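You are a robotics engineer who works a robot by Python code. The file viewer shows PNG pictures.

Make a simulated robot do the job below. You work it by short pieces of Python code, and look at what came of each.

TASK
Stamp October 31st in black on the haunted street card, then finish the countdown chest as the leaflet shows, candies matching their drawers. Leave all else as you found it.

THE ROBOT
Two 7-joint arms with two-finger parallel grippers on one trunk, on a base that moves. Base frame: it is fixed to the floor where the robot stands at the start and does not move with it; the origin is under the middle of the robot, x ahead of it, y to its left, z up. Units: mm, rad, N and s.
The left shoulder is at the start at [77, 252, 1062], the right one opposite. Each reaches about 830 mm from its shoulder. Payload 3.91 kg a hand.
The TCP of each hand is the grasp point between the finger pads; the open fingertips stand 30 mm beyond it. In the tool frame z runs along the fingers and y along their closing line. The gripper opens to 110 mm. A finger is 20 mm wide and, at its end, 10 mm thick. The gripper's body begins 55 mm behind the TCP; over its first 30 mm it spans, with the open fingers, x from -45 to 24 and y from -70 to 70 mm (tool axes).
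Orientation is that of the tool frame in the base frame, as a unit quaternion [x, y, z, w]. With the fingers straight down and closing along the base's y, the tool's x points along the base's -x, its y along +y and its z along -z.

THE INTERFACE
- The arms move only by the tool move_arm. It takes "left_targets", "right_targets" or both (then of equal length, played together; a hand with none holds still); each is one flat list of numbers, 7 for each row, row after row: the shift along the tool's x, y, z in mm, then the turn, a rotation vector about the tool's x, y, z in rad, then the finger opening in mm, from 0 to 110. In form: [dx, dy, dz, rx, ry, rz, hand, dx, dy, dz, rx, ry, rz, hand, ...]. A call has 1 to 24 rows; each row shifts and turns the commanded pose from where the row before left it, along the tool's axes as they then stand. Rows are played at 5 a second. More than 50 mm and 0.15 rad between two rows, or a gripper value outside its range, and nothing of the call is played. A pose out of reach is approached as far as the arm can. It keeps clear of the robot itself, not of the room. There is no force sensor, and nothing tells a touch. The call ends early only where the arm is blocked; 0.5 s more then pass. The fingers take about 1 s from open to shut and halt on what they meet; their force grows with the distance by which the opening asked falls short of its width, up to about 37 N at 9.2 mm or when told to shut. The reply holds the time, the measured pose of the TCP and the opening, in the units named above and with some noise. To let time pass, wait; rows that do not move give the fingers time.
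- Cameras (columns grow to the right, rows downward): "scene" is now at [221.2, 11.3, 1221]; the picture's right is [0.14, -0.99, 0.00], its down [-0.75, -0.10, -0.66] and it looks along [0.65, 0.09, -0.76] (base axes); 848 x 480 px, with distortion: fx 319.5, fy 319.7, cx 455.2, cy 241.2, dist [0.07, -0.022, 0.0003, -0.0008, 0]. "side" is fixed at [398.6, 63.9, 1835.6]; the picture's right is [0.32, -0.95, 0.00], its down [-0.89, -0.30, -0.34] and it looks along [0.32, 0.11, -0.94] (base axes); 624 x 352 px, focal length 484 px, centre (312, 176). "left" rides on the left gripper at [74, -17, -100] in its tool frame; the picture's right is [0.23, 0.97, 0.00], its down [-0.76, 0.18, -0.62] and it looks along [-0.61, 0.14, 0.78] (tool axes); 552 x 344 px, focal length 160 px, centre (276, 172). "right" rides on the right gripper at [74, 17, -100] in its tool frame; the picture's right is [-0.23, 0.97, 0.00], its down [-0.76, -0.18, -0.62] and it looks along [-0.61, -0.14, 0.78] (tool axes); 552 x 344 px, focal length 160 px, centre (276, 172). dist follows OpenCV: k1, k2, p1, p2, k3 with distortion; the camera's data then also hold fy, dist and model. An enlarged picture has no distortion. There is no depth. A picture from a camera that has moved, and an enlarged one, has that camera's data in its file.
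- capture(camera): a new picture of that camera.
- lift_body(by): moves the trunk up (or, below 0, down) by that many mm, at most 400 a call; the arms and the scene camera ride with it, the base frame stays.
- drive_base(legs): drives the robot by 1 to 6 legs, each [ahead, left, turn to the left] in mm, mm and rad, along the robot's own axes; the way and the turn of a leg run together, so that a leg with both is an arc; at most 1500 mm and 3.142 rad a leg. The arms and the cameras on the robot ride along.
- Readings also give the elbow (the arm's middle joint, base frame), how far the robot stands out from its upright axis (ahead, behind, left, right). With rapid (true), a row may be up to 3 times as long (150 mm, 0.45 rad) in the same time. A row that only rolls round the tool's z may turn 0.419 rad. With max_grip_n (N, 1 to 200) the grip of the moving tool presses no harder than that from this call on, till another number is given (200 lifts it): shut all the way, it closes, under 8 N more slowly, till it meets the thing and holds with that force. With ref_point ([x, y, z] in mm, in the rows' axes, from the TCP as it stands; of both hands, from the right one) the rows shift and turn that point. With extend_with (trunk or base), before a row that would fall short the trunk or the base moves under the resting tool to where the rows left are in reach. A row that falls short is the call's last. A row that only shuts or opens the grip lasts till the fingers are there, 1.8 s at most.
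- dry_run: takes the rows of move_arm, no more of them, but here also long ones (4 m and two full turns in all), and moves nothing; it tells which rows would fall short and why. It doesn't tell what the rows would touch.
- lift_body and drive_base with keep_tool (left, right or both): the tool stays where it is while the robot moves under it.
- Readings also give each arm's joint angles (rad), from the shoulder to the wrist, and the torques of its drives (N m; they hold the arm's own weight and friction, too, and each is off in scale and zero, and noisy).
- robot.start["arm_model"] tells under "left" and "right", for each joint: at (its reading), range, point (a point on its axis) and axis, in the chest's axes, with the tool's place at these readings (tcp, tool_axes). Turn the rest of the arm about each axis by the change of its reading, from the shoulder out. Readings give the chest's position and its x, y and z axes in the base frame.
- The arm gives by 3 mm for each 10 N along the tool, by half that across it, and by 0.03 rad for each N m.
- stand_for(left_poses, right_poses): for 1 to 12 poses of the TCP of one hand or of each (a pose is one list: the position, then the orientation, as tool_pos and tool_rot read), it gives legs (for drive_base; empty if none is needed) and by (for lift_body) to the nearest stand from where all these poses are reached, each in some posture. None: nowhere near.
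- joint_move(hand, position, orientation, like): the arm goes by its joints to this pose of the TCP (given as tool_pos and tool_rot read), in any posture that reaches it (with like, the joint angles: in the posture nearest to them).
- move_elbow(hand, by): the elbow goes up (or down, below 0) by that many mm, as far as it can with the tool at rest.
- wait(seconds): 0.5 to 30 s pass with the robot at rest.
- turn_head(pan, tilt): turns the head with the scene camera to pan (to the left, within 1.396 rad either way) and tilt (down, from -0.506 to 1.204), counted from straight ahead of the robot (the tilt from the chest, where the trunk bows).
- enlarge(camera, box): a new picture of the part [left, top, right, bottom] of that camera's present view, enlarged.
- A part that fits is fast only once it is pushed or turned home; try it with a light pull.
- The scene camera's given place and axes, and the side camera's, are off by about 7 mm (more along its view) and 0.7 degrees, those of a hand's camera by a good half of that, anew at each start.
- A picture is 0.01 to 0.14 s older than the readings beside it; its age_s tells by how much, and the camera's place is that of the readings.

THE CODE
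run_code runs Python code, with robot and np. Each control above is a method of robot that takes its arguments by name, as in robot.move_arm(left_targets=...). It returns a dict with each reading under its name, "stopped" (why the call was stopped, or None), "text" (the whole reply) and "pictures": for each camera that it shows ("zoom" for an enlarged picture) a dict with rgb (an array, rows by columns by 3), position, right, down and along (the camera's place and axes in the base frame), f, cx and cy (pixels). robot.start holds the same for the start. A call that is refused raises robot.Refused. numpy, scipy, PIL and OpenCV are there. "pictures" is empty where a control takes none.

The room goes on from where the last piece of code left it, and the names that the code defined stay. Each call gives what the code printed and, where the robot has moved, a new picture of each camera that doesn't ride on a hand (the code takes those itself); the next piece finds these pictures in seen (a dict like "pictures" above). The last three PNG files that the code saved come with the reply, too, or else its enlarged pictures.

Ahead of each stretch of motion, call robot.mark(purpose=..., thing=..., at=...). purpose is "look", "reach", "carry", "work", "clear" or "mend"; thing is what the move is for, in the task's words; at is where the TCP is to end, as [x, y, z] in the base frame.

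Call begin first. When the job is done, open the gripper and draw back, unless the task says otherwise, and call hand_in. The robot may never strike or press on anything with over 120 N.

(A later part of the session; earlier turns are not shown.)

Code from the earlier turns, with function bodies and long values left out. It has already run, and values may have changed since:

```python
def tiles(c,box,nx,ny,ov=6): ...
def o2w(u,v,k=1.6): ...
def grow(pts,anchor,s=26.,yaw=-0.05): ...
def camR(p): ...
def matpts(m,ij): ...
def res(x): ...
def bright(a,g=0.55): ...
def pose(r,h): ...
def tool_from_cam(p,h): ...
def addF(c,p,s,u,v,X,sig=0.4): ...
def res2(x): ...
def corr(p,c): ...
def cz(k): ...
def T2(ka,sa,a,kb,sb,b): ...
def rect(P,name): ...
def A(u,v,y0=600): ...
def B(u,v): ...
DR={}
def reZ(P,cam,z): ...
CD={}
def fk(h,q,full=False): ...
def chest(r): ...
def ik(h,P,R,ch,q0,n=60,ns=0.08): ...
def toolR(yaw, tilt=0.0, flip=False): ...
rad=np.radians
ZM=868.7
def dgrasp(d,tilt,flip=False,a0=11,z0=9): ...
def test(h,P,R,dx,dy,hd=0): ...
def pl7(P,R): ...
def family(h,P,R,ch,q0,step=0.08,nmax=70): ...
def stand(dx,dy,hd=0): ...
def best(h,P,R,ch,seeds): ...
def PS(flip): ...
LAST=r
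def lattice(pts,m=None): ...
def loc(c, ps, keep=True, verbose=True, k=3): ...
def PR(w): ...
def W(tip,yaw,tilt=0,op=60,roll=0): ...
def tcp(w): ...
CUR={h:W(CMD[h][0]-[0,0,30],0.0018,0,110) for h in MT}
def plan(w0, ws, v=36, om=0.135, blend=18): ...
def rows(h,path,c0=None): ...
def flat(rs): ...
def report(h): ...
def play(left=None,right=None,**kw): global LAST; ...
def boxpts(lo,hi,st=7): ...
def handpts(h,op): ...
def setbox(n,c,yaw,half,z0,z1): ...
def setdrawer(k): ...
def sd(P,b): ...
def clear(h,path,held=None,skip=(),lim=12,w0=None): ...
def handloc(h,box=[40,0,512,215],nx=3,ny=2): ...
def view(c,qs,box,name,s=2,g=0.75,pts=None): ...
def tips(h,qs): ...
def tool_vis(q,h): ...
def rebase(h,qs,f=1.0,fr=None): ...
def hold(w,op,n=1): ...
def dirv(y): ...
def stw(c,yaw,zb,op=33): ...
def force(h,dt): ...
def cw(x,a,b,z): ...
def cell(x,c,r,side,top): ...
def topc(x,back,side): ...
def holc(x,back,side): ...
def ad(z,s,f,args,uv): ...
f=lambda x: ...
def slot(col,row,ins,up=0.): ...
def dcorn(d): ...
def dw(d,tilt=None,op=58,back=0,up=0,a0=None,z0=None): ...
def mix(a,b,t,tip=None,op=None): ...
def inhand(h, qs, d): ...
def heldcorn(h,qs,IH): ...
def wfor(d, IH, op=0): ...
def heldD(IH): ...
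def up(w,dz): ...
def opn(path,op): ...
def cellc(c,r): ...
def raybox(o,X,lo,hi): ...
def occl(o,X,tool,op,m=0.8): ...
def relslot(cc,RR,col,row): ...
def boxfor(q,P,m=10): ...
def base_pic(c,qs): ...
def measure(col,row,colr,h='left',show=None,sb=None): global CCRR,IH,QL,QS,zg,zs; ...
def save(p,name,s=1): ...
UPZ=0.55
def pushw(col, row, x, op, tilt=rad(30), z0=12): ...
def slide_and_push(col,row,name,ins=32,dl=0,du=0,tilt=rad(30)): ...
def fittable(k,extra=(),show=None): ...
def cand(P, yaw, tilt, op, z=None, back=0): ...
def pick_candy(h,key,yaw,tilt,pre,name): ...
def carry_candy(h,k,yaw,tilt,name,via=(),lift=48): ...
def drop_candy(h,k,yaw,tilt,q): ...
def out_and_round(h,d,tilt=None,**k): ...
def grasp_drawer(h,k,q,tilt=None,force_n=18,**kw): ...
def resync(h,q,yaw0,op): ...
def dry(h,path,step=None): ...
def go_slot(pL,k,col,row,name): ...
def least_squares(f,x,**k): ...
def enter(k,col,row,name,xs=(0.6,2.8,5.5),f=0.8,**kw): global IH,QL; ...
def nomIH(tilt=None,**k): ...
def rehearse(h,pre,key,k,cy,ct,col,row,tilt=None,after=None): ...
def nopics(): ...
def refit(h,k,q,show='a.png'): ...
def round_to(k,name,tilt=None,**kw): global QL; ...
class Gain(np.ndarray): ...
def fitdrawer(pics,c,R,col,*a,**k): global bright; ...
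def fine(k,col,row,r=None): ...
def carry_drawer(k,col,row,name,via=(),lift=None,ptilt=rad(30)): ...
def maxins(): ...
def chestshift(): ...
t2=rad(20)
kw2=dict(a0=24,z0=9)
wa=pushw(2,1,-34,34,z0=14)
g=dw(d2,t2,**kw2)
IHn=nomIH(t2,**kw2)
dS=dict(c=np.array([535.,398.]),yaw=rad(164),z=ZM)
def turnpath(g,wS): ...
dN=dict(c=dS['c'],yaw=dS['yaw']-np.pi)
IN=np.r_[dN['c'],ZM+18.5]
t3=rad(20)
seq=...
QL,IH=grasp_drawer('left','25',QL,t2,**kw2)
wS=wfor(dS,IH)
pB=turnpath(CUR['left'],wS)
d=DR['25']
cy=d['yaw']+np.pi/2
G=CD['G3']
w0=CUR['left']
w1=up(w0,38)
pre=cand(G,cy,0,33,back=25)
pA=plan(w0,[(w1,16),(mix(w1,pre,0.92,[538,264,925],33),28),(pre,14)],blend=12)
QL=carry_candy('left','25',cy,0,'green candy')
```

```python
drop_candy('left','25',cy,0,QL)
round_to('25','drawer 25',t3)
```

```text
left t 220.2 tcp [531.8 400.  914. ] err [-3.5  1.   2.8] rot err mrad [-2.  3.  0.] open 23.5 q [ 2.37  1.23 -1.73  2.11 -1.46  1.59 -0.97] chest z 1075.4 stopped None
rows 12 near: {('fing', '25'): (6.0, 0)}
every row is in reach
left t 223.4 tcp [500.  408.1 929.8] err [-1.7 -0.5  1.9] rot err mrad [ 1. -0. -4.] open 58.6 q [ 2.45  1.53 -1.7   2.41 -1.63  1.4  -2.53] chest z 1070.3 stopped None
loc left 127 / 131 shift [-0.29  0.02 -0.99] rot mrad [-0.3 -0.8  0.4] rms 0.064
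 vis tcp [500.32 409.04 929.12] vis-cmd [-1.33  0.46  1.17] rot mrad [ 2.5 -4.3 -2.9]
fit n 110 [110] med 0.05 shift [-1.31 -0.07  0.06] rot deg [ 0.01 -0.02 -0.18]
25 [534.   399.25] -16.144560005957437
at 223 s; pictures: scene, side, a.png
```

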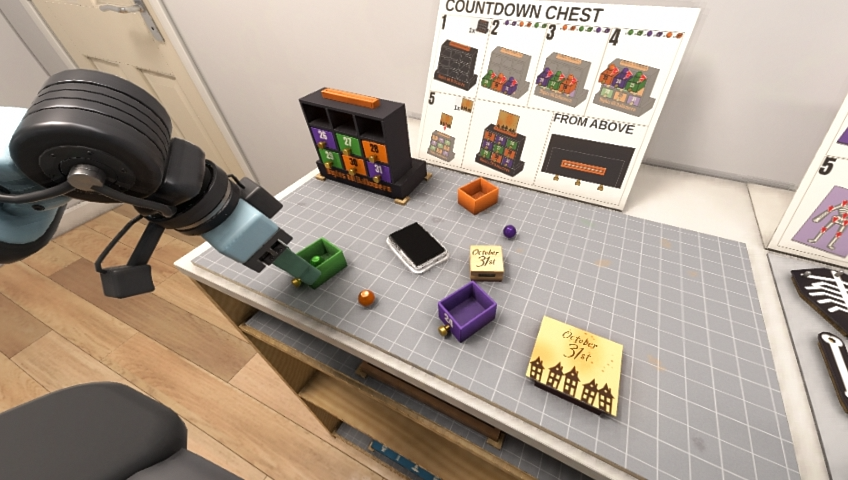

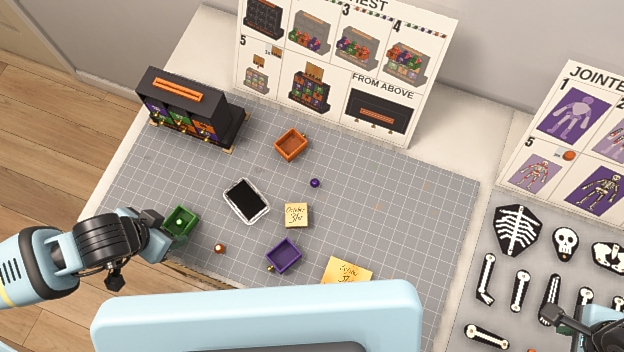

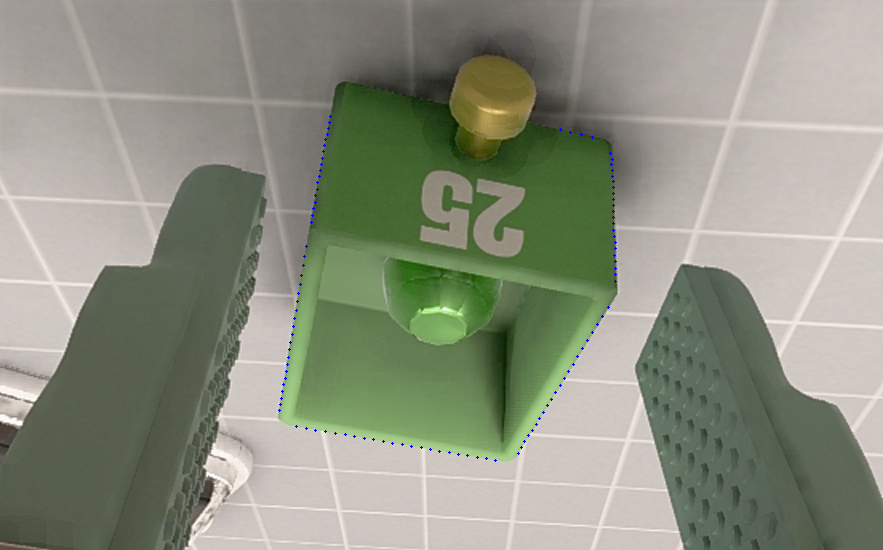

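```python
QL,IH=grasp_drawer('left','25',QL,t3)
pL=carry_drawer('25',2,2,'drawer 25',lift=35,ptilt=rad(25))
go_slot(pL,'25',2,2,'drawer 25')
```

```text
left t 225.2 tcp [506.1 406.7 906. ] err [-2.2  0.   0.6] rot err mrad [-7.  5.  1.] open 45.7 q [ 2.39  1.51 -1.74  2.39 -1.69  1.33 -2.52] chest z 1070.3 stopped None
loc left 93 / 97 shift [ 0.72 -0.16 -0.54] rot mrad [0.6 0.8 0.6] rms 0.065
 vis tcp [508.2  407.48 904.49] vis-cmd [-0.09  0.78 -0.9 ] rot mrad [-5.9  2.3  1.4]
rows 10 near: {('fing', 'mat'): (11.0, 0), ('held', 'mat'): (6.8, 0), ('held', 'chest'): (8.1, 9)}
every row is in reach
left t 227.6 tcp [ 656.1  412.8 1018.3] err [-1.4  1.1  0.7] rot err mrad [-6.  3.  2.] open 45.8 q [ 2.52  1.08 -1.66  1.79 -1.54  1.5  -2.5 ] chest z 1072.0 stopped None
loc left 119 / 119 shift [ 0.43 -0.78 -0.19] rot mrad [0.1 1.5 0.5] rms 0.048
 vis tcp [ 658.23  412.25 1017.28] vis-cmd [ 0.74  0.54 -0.33] rot mrad [-6.7  1.9  0.7]
fit n 192 [112, 80] med 0.1 shift [ 0.26 -0.06  0.07] rot deg [ 0.33 -0.51 -0.6 ]
rear (in,left,up) [-6.59  0.04  0.46] front [-61.58   0.57   0.05] roll,pitch,yaw deg [-0.06 -0.43 -0.56]
left t 228.5 tcp [ 660.5  411.  1017.8] err [-2.6 -0.3  0. ] rot err mrad [ 5. -2. -2.] open 45.8 q [ 2.52  1.07 -1.67  1.77 -1.55  1.5  -2.49] chest z 1072.0 stopped None
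loc left 115 / 115 shift [ 1.35 -1.11 -0.51] rot mrad [ 0.7  0.2 -0.7] rms 0.05
 vis tcp [ 662.76  410.89 1017.46] vis-cmd [-0.38 -0.45 -0.31] rot mrad [ 5.9 -4.6 -0.7]
fit n 197 [110, 87] med 0.1 shift [ 0.06  0.06 -0.06] rot deg [ 0.2  -0.04  0.17]
rear (in,left,up) [-2.04 -0.14  0.43] front [-57.04  -0.27   0.16] roll,pitch,yaw deg [ 0.55 -0.28  0.14]
at 229 s; pictures: scene, side, a.png
```

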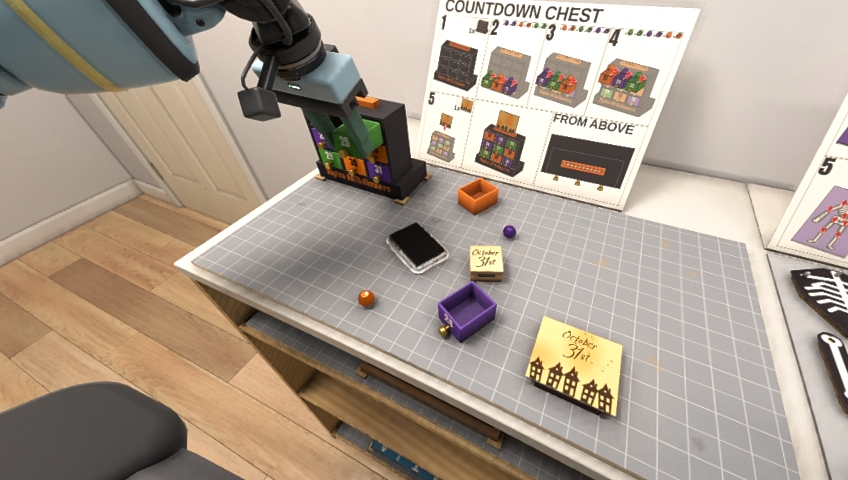

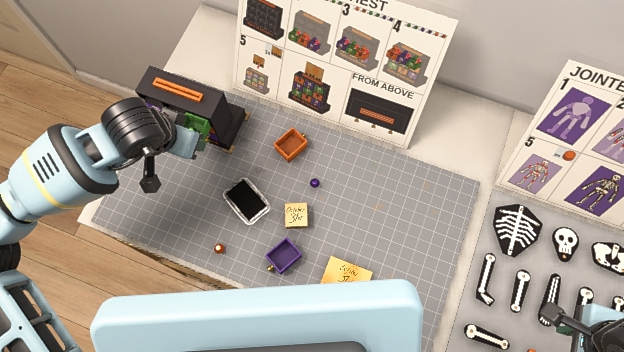

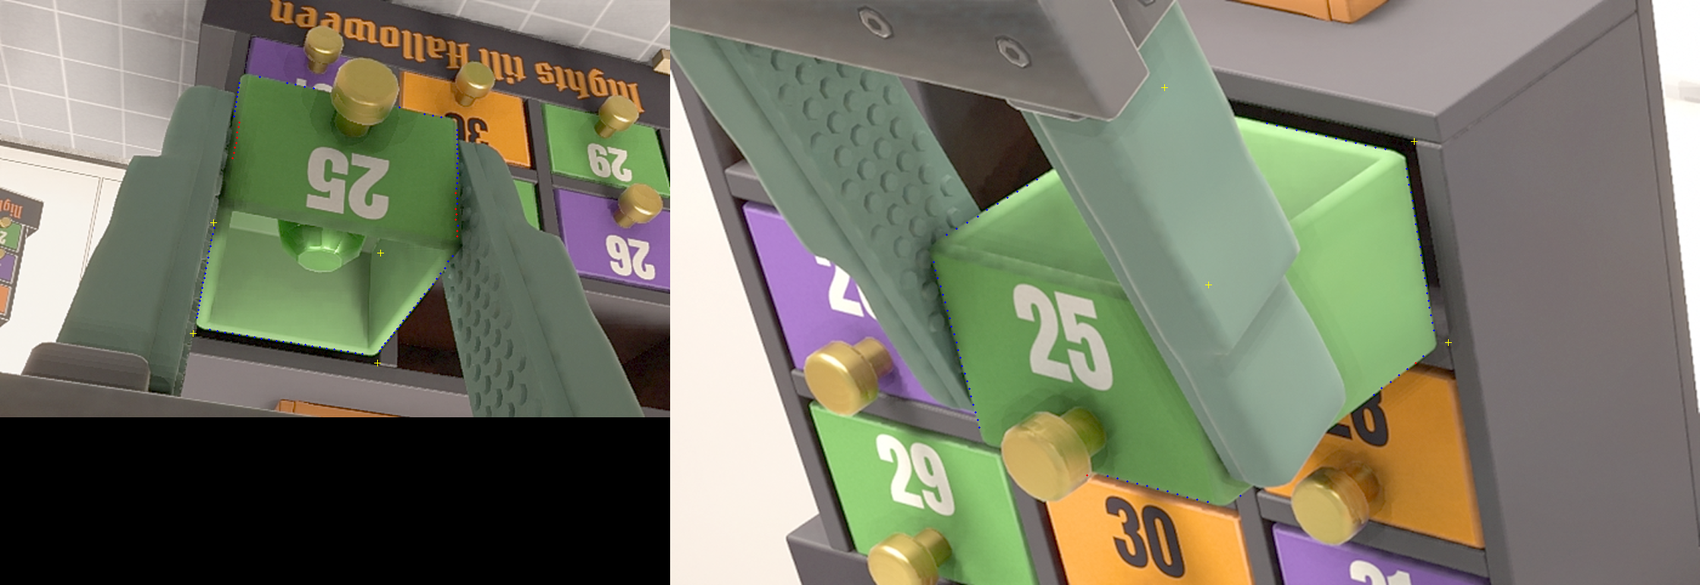

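```python
if fine('25',2,2): print(enter('25',2,2,'drawer 25',f=0.6,ins=maxins(),tilt=rad(24)))
```

```text
rear (in,left,up) [-2.04 -0.14  0.43] front [-57.04  -0.27   0.16] roll,pitch,yaw deg [ 0.55 -0.28  0.14]
left t 229.6 tcp [ 667.5  410.8 1018.9] err [-3.  -0.2  1.1] rot err mrad [-4.  1.  1.] open 45.8 q [ 2.51  1.05 -1.66  1.73 -1.54  1.5  -2.5 ] chest z 1072.0 stopped None
loc left 110 / 110 shift [-0.03  0.5  -0.97] rot mrad [-0.5 -0.4 -1.1] rms 0.049
 vis tcp [ 670.76  410.68 1017.53] vis-cmd [ 0.26 -0.34 -0.32] rot mrad [-0.7 -1.3  4. ]
fit n 142 [89, 53] med 0.15 shift [-0.06  0.14 -0.1 ] rot deg [0.21 0.23 0.25]
rear (in,left,up) [5.77 0.13 0.09] front [-49.23  -0.34   0.24] roll,pitch,yaw deg [0.18 0.16 0.48]
left t 230.9 tcp [ 694.3  409.8 1018.7] err [-3.1  0.4  1. ] rot err mrad [-4.  1. -1.] open 45.8 q [ 2.49  0.98 -1.67  1.62 -1.54  1.47 -2.55] chest z 1075.3 stopped None
left t 231.5 tcp [ 695.1  409.9 1016.6] err [-2.3  0.5 -1.1] rot err mrad [ 0. -3.  0.] open 54.2 q [ 2.49  0.98 -1.67  1.62 -1.54  1.47 -2.55] chest z 1075.3 stopped None
left t 235.2 tcp [ 696.3  410.1 1020.9] err [-3.4  1.   0.2] rot err mrad [1. 6. 1.] open 20.4 q [ 2.48  1.01 -1.65  1.67 -1.6   1.42 -2.53] chest z 1074.8 stopped None
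loc left 81 / 82 shift [ 0.88 -0.75 -1.06] rot mrad [ 0.1 -0.2  0.2] rms 0.042
 vis tcp [ 698.64  409.52 1019.73] vis-cmd [-1.1   0.43 -0.94] rot mrad [1.6 4.2 1.2]
True
at 235 s; pictures: scene, side, a.png, b.png
```

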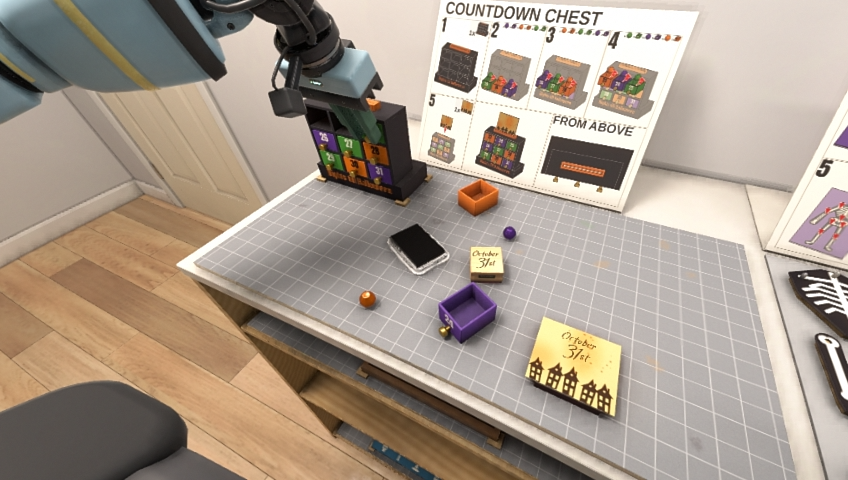

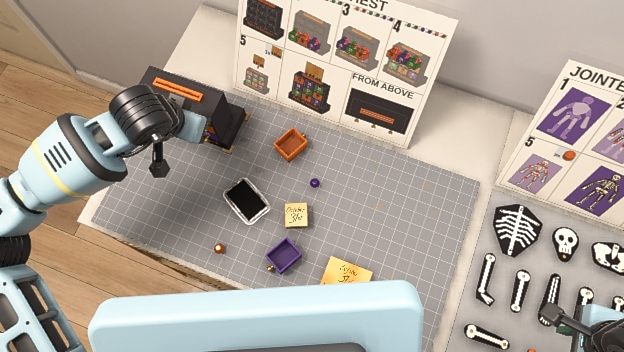

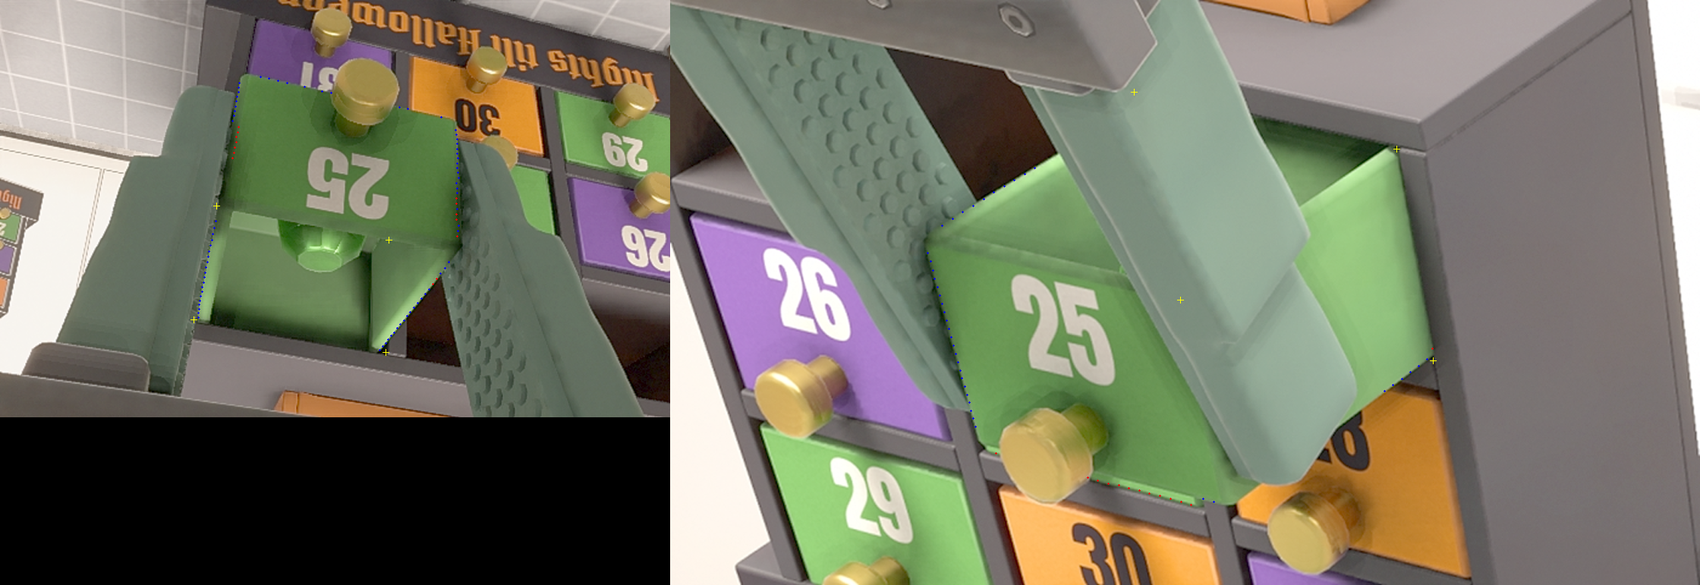

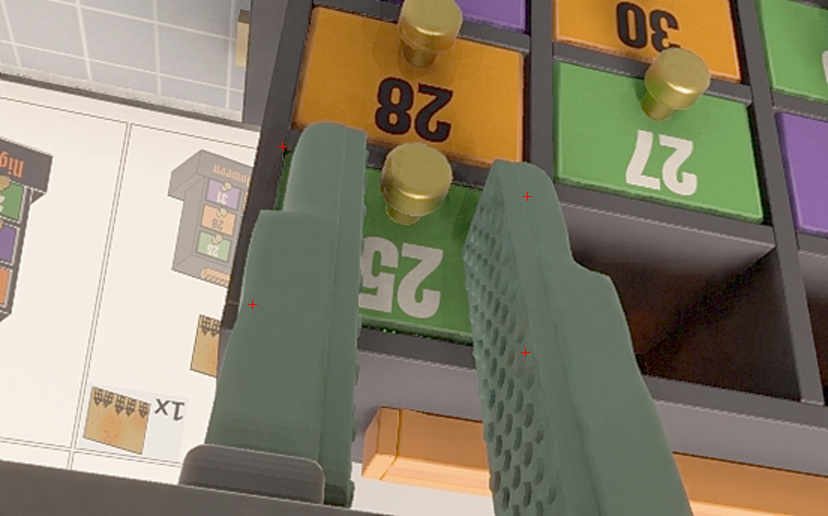

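```python
d=DR['24']; cy=d['yaw']+np.pi/2; G=CD['P1']; w0=CUR['left']; t4=rad(18)
wa=pushw(2,2,-30,26,rad(24),z0=16); pre=cand(G,cy,0,33,back=25)
pA=plan(w0,[(wa,14),(mix(wa,pre,0.35,[680,310,975],30),30),(mix(wa,pre,0.92,[700,178,930],33),30),(pre,14)],blend=16)
rehearse('left',pA,'P1','24',cy,0,1,2,tilt=t4)
robot.mark(purpose='clear',thing='drawer 25',at=list(tcp(wa)[0])); play(left=pA[:2])
pick_candy('left','P1',cy,0,pA[2:],'purple candy')
QL=carry_candy('left','24',cy,0,'purple candy')
```

```text
rows 14 near: {('fing', 'chest'): (3.4, 0), ('fing', '25k'): (4.4, 0), ('fing', 'mat'): (4.6, 13)}
rows 1 near: {('fing', 'mat'): (5.4, 0)}
every row is in reach
left t 235.9 tcp [ 669.2  408.5 1022.7] err [-2.2  1.8 -0.8] rot err mrad [ 3. -0. -6.] open 25.5 q [ 2.49  1.07 -1.64  1.79 -1.61  1.45 -2.47] chest z 1074.7 stopped None
left t 238.7 tcp [698.9 166.9 926.8] err [-2.6  0.3 -1.5] rot err mrad [ 4.  5. -1.] open 33.4 q [ 2.33  0.35 -1.71  1.31 -1.38  1.55 -1.16] chest z 1070.4 stopped None
loc left 70 / 71 shift [ 0.42 -2.11  0.57] rot mrad [ 0.1 -0.6 -0.9] rms 0.031
 vis tcp [700.73 166.69 926.74] vis-cmd [-0.82  0.06 -1.56] rot mrad [5.9 2.5 0.1]
left t 240.8 tcp [700.5 166.1 904.8] err [-1.  -0.5  1.5] rot err mrad [ 1. -2. -1.] open 20.4 q [ 2.28  0.35 -1.71  1.31 -1.42  1.52 -1.16] chest z 1076.0 stopped None
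rows 9 near: {('fing', 'mat'): (10.6, 0), ('held', 'mat'): (6.6, 0), ('held', '24'): (4.0, 8), ('fing', '24'): (8.0, 8)}
left t 243.1 tcp [532.9 179.7 941.2] err [-2.4  2.4  2.5] rot err mrad [ 1. -2. -1.] open 20.3 q [ 2.44  0.61 -1.7   2.05 -1.33  1.5  -0.69] chest z 1071.5 stopped None
loc left 78 / 78 shift [ 1.01 -1.69 -0.47] rot mrad [ 0.3 -0.2 -0.9] rms 0.036
 vis tcp [534.73 179.42 939.81] vis-cmd [-0.55  2.15  1.11] rot mrad [ 1.  -0.7  0.3]
at 243 s; pictures: scene, side, a.png
```

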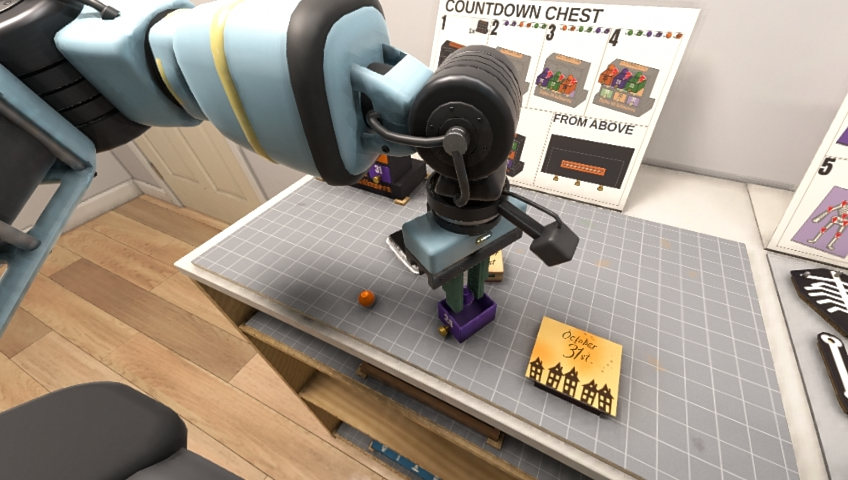

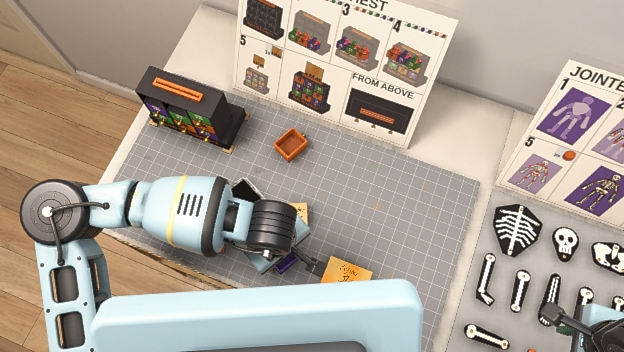

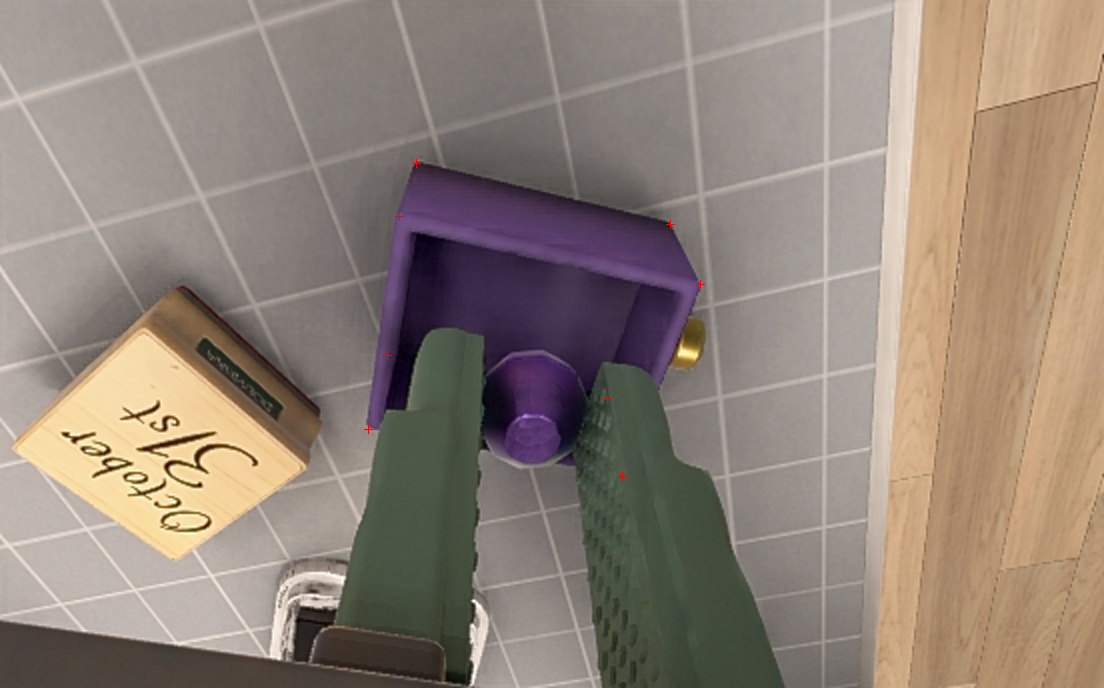

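```python
drop_candy('left','24',cy,0,QL)
round_to('24','drawer 24',t4)
```

```text
left t 244.3 tcp [534.5 175.2 911.8] err [-0.8 -2.1  0.6] rot err mrad [ 1. -2. -1.] open 23.4 q [ 2.39  0.6  -1.73  2.06 -1.39  1.46 -0.67] chest z 1071.5 stopped None
rows 12 near: {('fing', '24'): (6.0, 0)}
every row is in reach
left t 247.7 tcp [506.3 192.1 929. ] err [-0.4 -2.1  0.4] rot err mrad [-3.  3. -9.] open 58.5 q [ 2.37  0.8  -1.65  2.38 -1.66  1.35 -2.08] chest z 1074.3 stopped None
loc left 112 / 115 shift [-0.43 -0.57  0.45] rot mrad [ 0.5 -0.8  1.5] rms 0.062
 vis tcp [506.98 193.01 928.46] vis-cmd [ 0.26 -1.17 -0.1 ] rot mrad [-5.7  1.  -7.4]
fit n 122 [122] med 0.06 shift [-0.14 -0.09  0.05] rot deg [ 0.02 -0.02 -0.15]
24 [535.1  177.26] -30.774137500310385
at 248 s; pictures: scene, side, a.png
```

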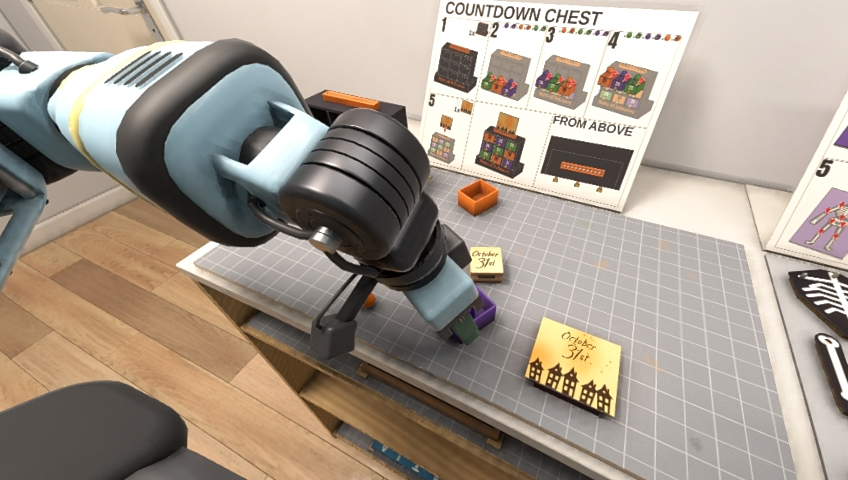

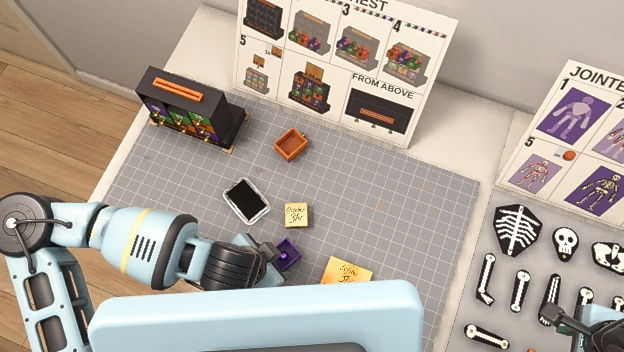

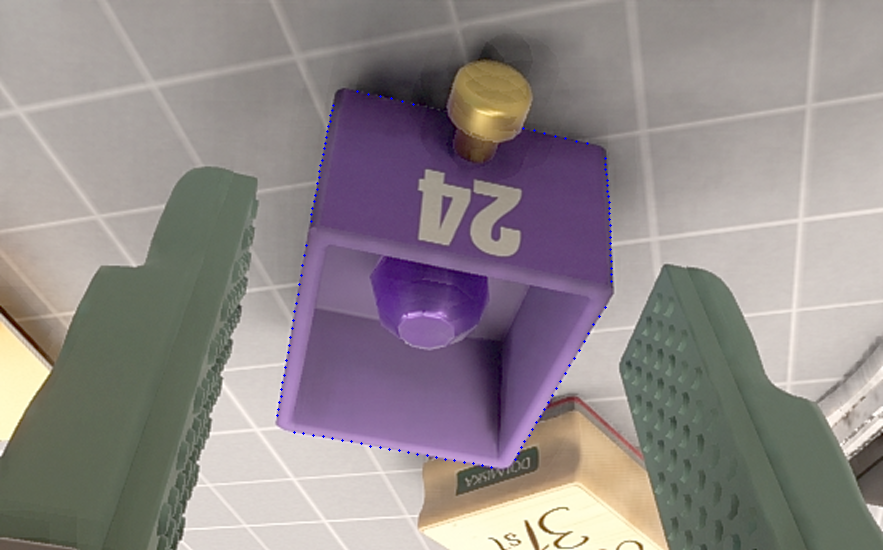

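```python
chestshift()
QL,IH=grasp_drawer('left','24',QL,t4)
wv=mix(CUR['left'],wfor(slot(1,2,-42,4),IH),0.85,[610,420,988],0)
pL=carry_drawer('24',1,2,'drawer 24',via=[(wv,32)],lift=42,ptilt=rad(24))
go_slot(pL,'24',1,2,'drawer 24')
```

```text
[[ 0.11 -0.04  1.  ]
 [ 0.11 -0.04  1.  ]
 [ 0.03 -0.04  1.  ]
 [ 0.03 -0.04  1.  ]]
left t 249.4 tcp [510.7 190.2 907.2] err [-2.3 -0.2  1.5] rot err mrad [-2.  5.  4.] open 45.7 q [ 2.32  0.79 -1.68  2.37 -1.74  1.33 -2.06] chest z 1074.3 stopped None
loc left 74 / 74 shift [-0.37  0.8   0.38] rot mrad [ 0.5 -1.7 -0.1] rms 0.051
 vis tcp [511.73 190.45 905.77] vis-cmd [-1.24  0.    0.03] rot mrad [-4.9  3.   3.7]
rows 16 near: {('fing', 'mat'): (11.1, 0), ('held', 'mat'): (5.7, 0), ('held', 'chest'): (8.0, 15)}
every row is in reach
left t 253.1 tcp [ 660.1  463.9 1018.5] err [-0.8  0.  -0.4] rot err mrad [2. 1. 1.] open 45.5 q [ 2.46  1.14 -1.59  1.69 -1.55  1.55 -2.65] chest z 1074.0 stopped None
loc left 104 / 104 shift [ 0.26 -0.53 -0.01] rot mrad [-0.7  0.7  0.4] rms 0.05
 vis tcp [ 661.59  463.52 1017.91] vis-cmd [ 0.64 -0.36 -0.96] rot mrad [1.6 0.8 0.5]
fit n 173 [89, 84] med 0.1 shift [ 0.34  0.13 -0.02] rot deg [ 0.49 -0.48 -0.27]
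rear (in,left,up) [-6.53 -0.24 -0.26] front [-61.53  -0.01  -0.66] roll,pitch,yaw deg [ 0.58 -0.42 -0.24]
left t 253.9 tcp [ 662.9  463.7 1020.8] err [-3.6  0.1  1.7] rot err mrad [ 2. -4. -5.] open 45.5 q [ 2.46  1.13 -1.59  1.66 -1.54  1.56 -2.66] chest z 1074.0 stopped None
loc left 103 / 103 shift [0.37 0.67 0.24] rot mrad [ 1.7 -0.6 -0.6] rms 0.052
 vis tcp [ 665.06  463.59 1020.12] vis-cmd [-1.45 -0.02  1.  ] rot mrad [-1.2 -4.8 -4.5]
fit n 183 [95, 88] med 0.1 shift [ 0.01  0.1  -0.01] rot deg [0.26 0.02 0.21]
rear (in,left,up) [-3.15 -0.18  1.79] front [-58.15  -0.13   1.54] roll,pitch,yaw deg [ 0.21 -0.26 -0.05]
at 254 s; pictures: scene, side, a.png
```

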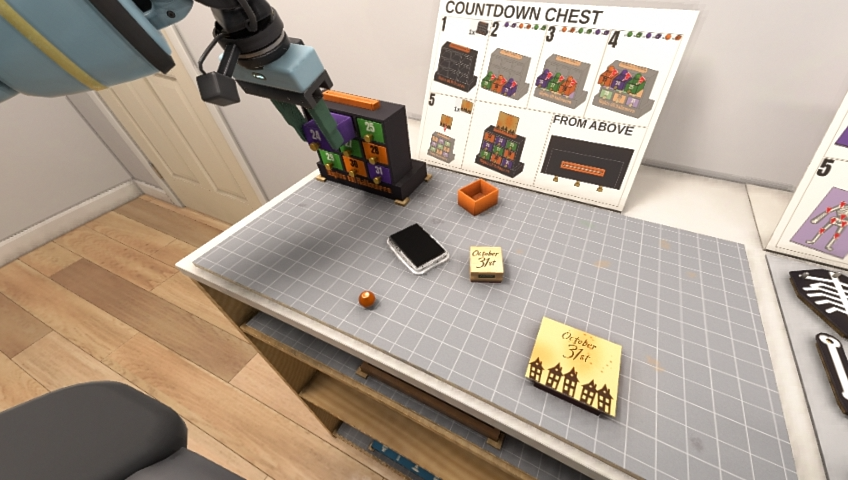

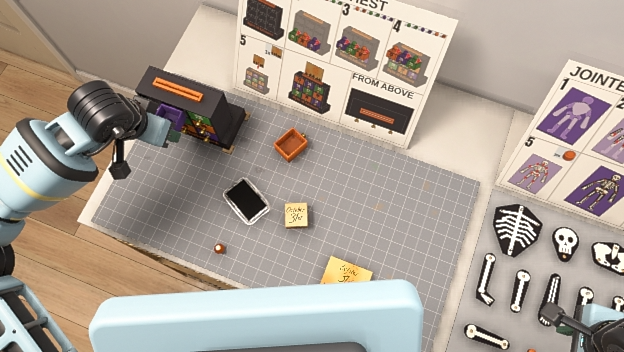

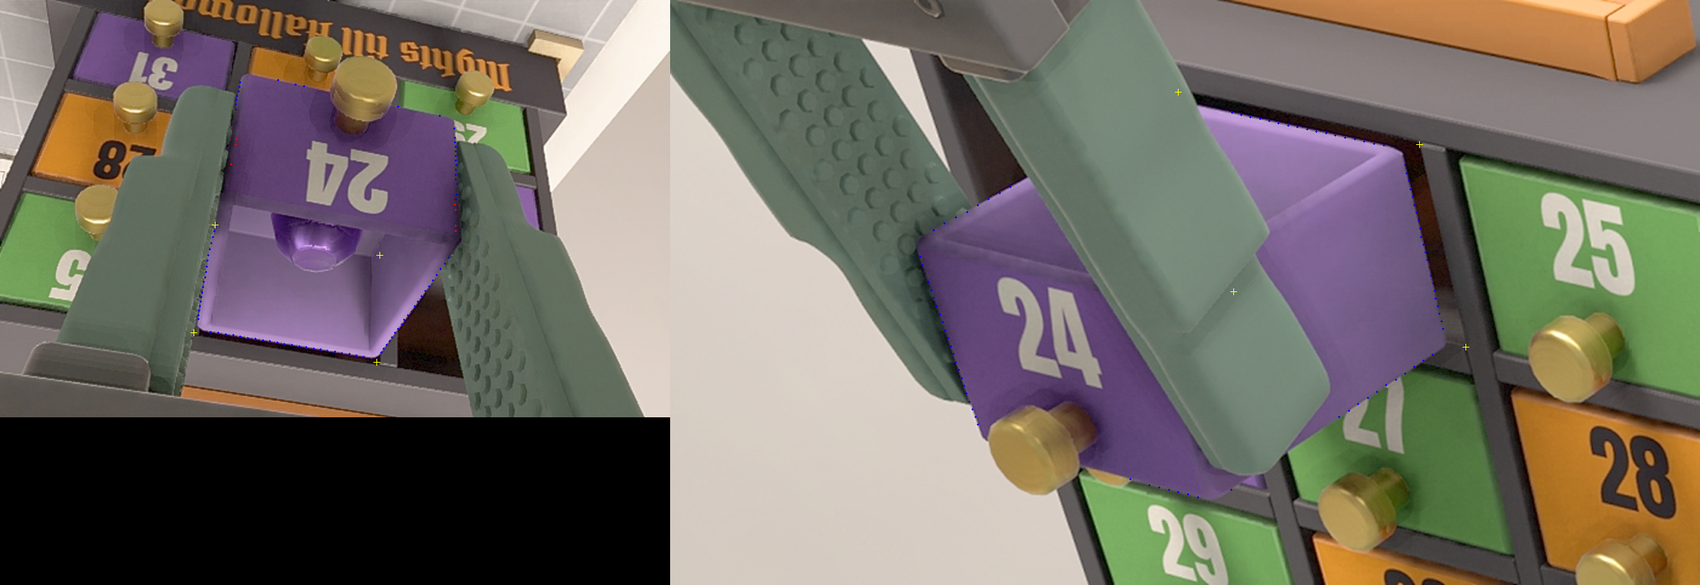

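```python
rebase('left',QL,0.6,0.4); play(left=[wfor(slot(1,2,-1.6,UPZ),IH)]); measure(1,2,'p',show='a.png')
if fine('24',1,2): print(enter('24',1,2,'drawer 24',f=0.6,ins=maxins(),tilt=rad(24)))
```

```text
left t 254.4 tcp [ 664.5  462.5 1019.9] err [-2.3 -1.2  0.8] rot err mrad [ 3.  6. -2.] open 45.5 q [ 2.45  1.12 -1.59  1.65 -1.53  1.56 -2.67] chest z 1074.0 stopped None
loc left 104 / 104 shift [ 0.59  0.96 -0.48] rot mrad [ 0.9  1.9 -0.1] rms 0.053
 vis tcp [ 666.95  463.04 1018.97] vis-cmd [ 0.16 -0.7  -0.15] rot mrad [ 0.4  4.1 -1. ]
fit n 181 [92, 89] med 0.09 shift [ 0.08  0.05 -0.03] rot deg [ 0.04  0.02 -0.08]
rear (in,left,up) [-1.47 -0.73  0.14] front [-56.47  -0.6    0.38] roll,pitch,yaw deg [ 0.05  0.25 -0.14]
rear (in,left,up) [-1.47 -0.73  0.14] front [-56.47  -0.6    0.38] roll,pitch,yaw deg [ 0.05  0.25 -0.14]
left t 255.0 tcp [ 666.2  464.3 1020.8] err [-1.1  0.6  1.7] rot err mrad [-1.  7. -2.] open 45.5 q [ 2.45  1.11 -1.58  1.64 -1.53  1.56 -2.67] chest z 1074.0 stopped None
loc left 100 / 100 shift [0.11 0.27 0.49] rot mrad [-0.4 -0.2 -0.9] rms 0.05
 vis tcp [ 668.27  464.27 1019.65] vis-cmd [0.98 0.61 0.51] rot mrad [ 1.   4.1 -2.3]
fit n 180 [91, 89] med 0.06 shift [ 0.03  0.02 -0.08] rot deg [ 0.03 -0.09  0.01]
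rear (in,left,up) [-0.19  0.6   0.79] front [-55.19   0.72   0.93] roll,pitch,yaw deg [ 0.07  0.15 -0.12]
left t 255.5 tcp [ 664.3  463.1 1021. ] err [-3.2 -0.5  1.7] rot err mrad [ 3.  3. -1.] open 45.5 q [ 2.46  1.12 -1.58  1.65 -1.53  1.56 -2.67] chest z 1074.0 stopped None
loc left 102 / 102 shift [ 1.3  -0.22 -0.55] rot mrad [ 1.2  0.2 -0.7] rms 0.049
 vis tcp [ 667.39  463.68 1019.66] vis-cmd [-0.13  0.03  0.39] rot mrad [ 1.7  2.2 -2.3]
fit n 187 [97, 90] med 0.08 shift [-0.01  0.01  0.03] rot deg [0.06 0.02 0.08]
rear (in,left,up) [-1.03  0.01  0.83] front [-56.03   0.06   0.97] roll,pitch,yaw deg [ 0.14  0.15 -0.05]
left t 256.4 tcp [ 671.2  463.1 1020.1] err [-2.6 -0.2  0.9] rot err mrad [-5. -0.  9.] open 45.5 q [ 2.45  1.1  -1.58  1.62 -1.53  1.55 -2.67] chest z 1074.0 stopped None
loc left 96 / 96 shift [-0.46  0.34 -0.88] rot mrad [-1.5 -0.6 -0.9] rms 0.048
 vis tcp [ 673.13  463.1  1019.21] vis-cmd [-0.68 -0.22 -0.02] rot mrad [-5.2 -0.4  8.2]
fit n 127 [73, 54] med 0.1 shift [ 0.06  0.14 -0.16] rot deg [0.27 0.06 0.09]
rear (in,left,up) [4.92 0.17 0.38] front [-50.08  -0.36   0.4 ] roll,pitch,yaw deg [-0.03  0.02  0.56]
left t 257.8 tcp [ 698.3  462.  1019.6] err [-3.   0.4  0.5] rot err mrad [-4.  1.  1.] open 45.5 q [ 2.44  1.03 -1.61  1.5  -1.53  1.52 -2.72] chest z 1075.6 stopped None
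left t 258.3 tcp [ 698.3  461.8 1019.5] err [-3.   0.2  0.4] rot err mrad [-2.  1.  2.] open 55.6 q [ 2.44  1.03 -1.61  1.5  -1.53  1.52 -2.72] chest z 1075.6 stopped None
left t 262.3 tcp [ 700.4  463.3 1020.9] err [-2.6  2.   0.2] rot err mrad [-1.  6.  0.] open 20.2 q [ 2.43  1.08 -1.59  1.59 -1.61  1.44 -2.68] chest z 1075.3 stopped None
loc left 59 / 59 shift [-0.52 -0.78 -0.1 ] rot mrad [ 0.7 -0.7 -0.3] rms 0.042
 vis tcp [ 701.84  462.12 1020.31] vis-cmd [-1.13  0.84 -0.36] rot mrad [-1.8  2.8  0.5]
True
at 262 s; pictures: scene, side, a.png, b.png
```

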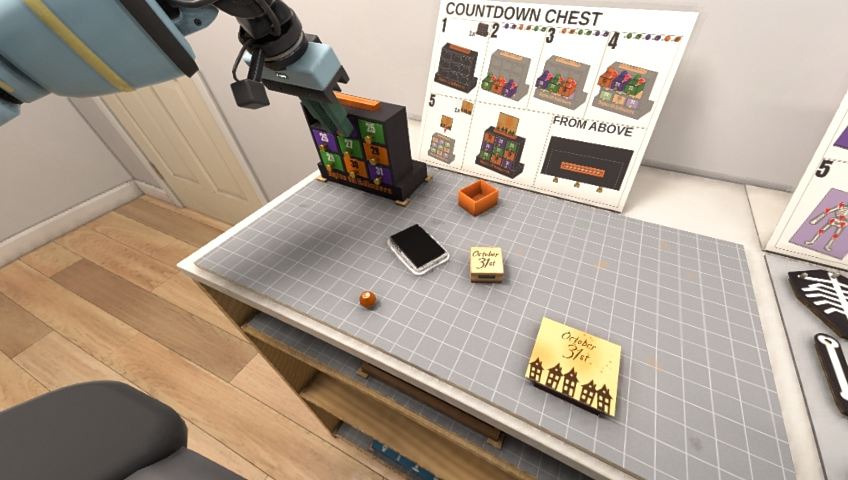

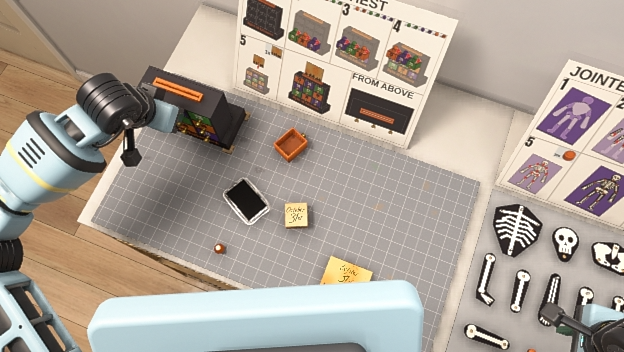

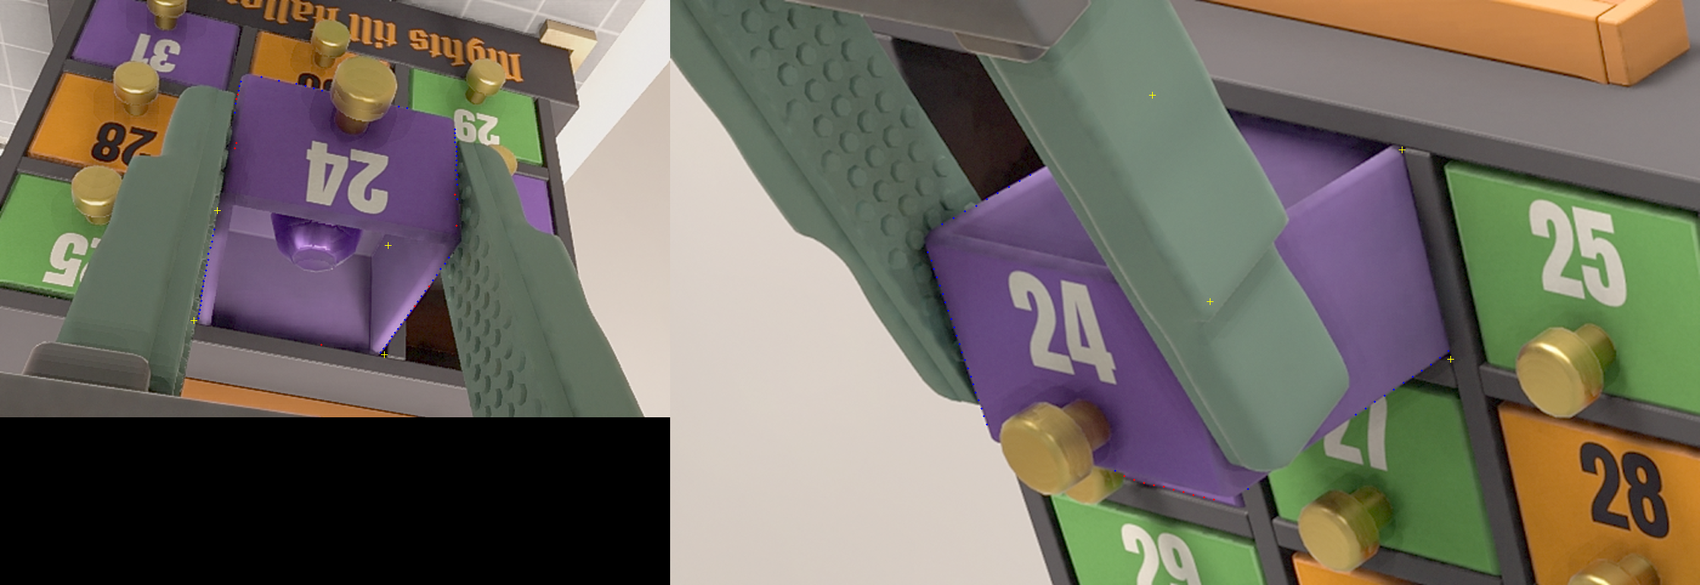

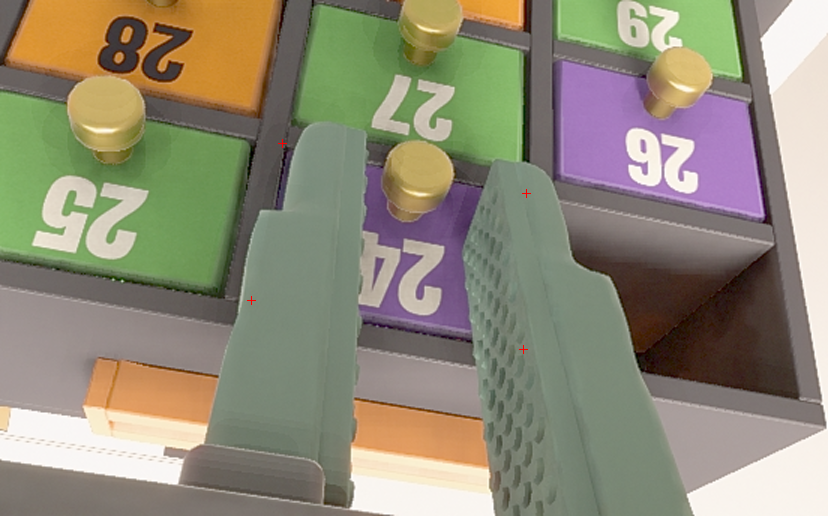

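```python
d=DR['OA']; cy=d['yaw']-np.pi/2; G=CD['O3']; w0=CUR['left']
wa=pushw(1,2,-30,26,rad(24),z0=16); pre=cand(G,cy,0,33,back=25)
pA=plan(w0,[(wa,14),(mix(wa,pre,0.92,[520,316,930],33),30),(pre,14)],blend=16)
for t in (0,4,8):
    print('tilt',t); g=dw(d,rad(t),a0=10)
    try: rehearse('left',pA,'O3','OA',cy,0,0,2,tilt=rad(t),after=[up(g,45),mix(up(g,45),wfor(slot(0,2,-42,4),nomIH(rad(t))),0.6,[640,340,990])])
    except RuntimeError: pass
    for ins in (0,32):
        P,R=tcp(wfor(slot(0,2,ins,0.5),nomIH(rad(t)))); m,q=best('left',P,R,chest(LAST),[LAST['left_joint angles']]); print(ins,round(m,2),q)
nopics()
```

```text
tilt 0
rows 14 near: {('fing', 'chest'): (3.3, 0), ('fing', '24k'): (4.4, 0), ('fing', 'mat'): (4.6, 13)}
rows 1 near: {('fing', 'mat'): (8.5, 0)}
every row is in reach
0 0.06 [ 2.43  0.94 -1.6   1.2  -1.48  1.83 -2.94]
32 -0.07 [ 2.42  0.82 -1.62  1.   -1.49  1.81 -3.  ]
tilt 4
rows 14 near: {('fing', 'chest'): (3.3, 0), ('fing', '24k'): (4.4, 0), ('fing', 'mat'): (4.6, 13)}
rows 1 near: {('fing', 'mat'): (7.8, 0)}
every row is in reach
0 0.09 [ 2.4   0.99 -1.55  1.28 -1.51  1.79 -2.91]
32 0.02 [ 2.41  0.88 -1.58  1.1  -1.52  1.76 -2.98]
tilt 8
rows 14 near: {('fing', 'chest'): (3.3, 0), ('fing', '24k'): (4.4, 0), ('fing', 'mat'): (4.6, 13)}
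rows 1 near: {('fing', 'mat'): (7.1, 0)}
every row is in reach
0 0.12 [ 2.38  1.04 -1.5   1.36 -1.54  1.74 -2.88]
32 0.06 [ 2.38  0.94 -1.53  1.19 -1.55  1.72 -2.95]
at 262 s; pictures: scene, side, x.png
```

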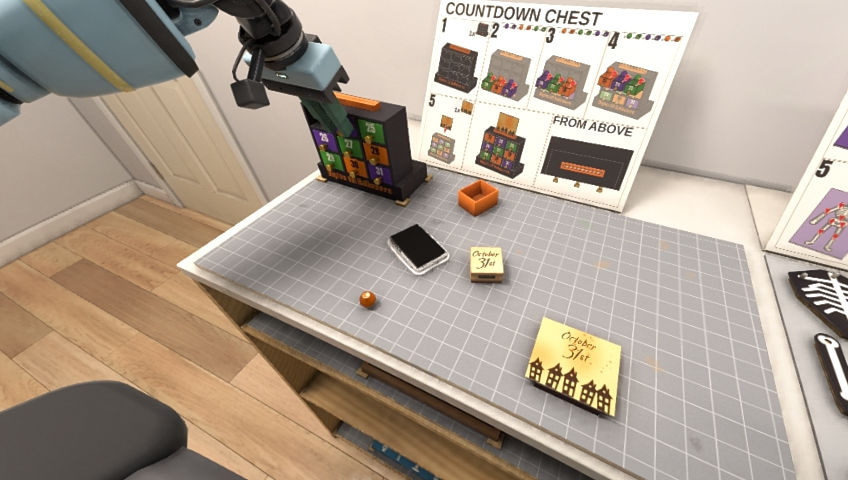

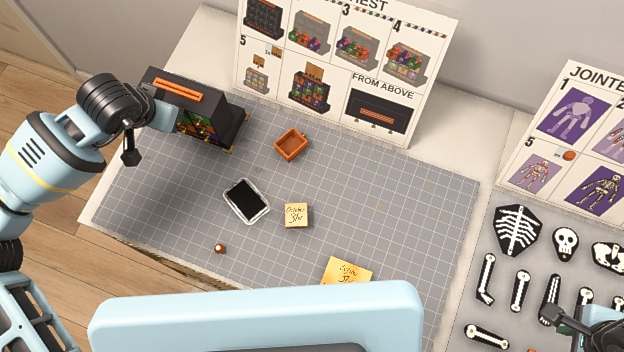

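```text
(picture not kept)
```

```python
t5=rad(7)
robot.mark(purpose='clear',thing='drawer 24',at=list(tcp(wa)[0])); play(left=pA[:2])
pick_candy('left','O3',cy,0,pA[2:],'orange candy')
QL=carry_candy('left','OA',cy,0,'orange candy')
```

```text
left t 263.0 tcp [ 673.6  460.9 1022.8] err [-0.5 -0.2 -0.6] rot err mrad [-3. -1. -3.] open 25.5 q [ 2.44  1.15 -1.57  1.71 -1.61  1.47 -2.63] chest z 1075.3 stopped None
left t 265.7 tcp [507.  306.9 927.9] err [-2.6  0.1 -0.4] rot err mrad [ 5. -1.  0.] open 33.5 q [ 2.41  1.03 -1.69  2.24 -1.39  1.58 -0.86] chest z 1071.1 stopped None
loc left 50 / 50 shift [ 0.53 -0.43  1.64] rot mrad [ 0.1 -0.4 -1.9] rms 0.03
 vis tcp [509.27 306.37 927.28] vis-cmd [-0.31 -0.41 -1.02] rot mrad [ 7.  -1.3  0.6]
left t 267.8 tcp [506.8 308.6 903.6] err [-2.8  1.8  0.3] rot err mrad [-2.  3. -2.] open 20.1 q [ 2.34  1.04 -1.72  2.25 -1.46  1.53 -0.87] chest z 1077.4 stopped None
rows 12 near: {('fing', 'mat'): (10.8, 0), ('held', 'mat'): (6.8, 0), ('held', 'OA'): (4.0, 11), ('fing', 'OA'): (8.0, 11)}
left t 270.6 tcp [763.4 242.9 939.9] err [-2.   1.4  1.2] rot err mrad [-3.  5. -2.] open 20.1 q [ 2.29  0.34 -1.67  0.96 -1.42  1.62 -1.45] chest z 1075.1 stopped None
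loc left 88 / 88 shift [ 0.   -0.65  0.05] rot mrad [1.1 1.5 0.5] rms 0.03
 vis tcp [766.07 242.27 939.49] vis-cmd [0.63 0.8  0.79] rot mrad [-1.3  3.7 -1. ]
at 271 s; pictures: scene, side, a.png
```

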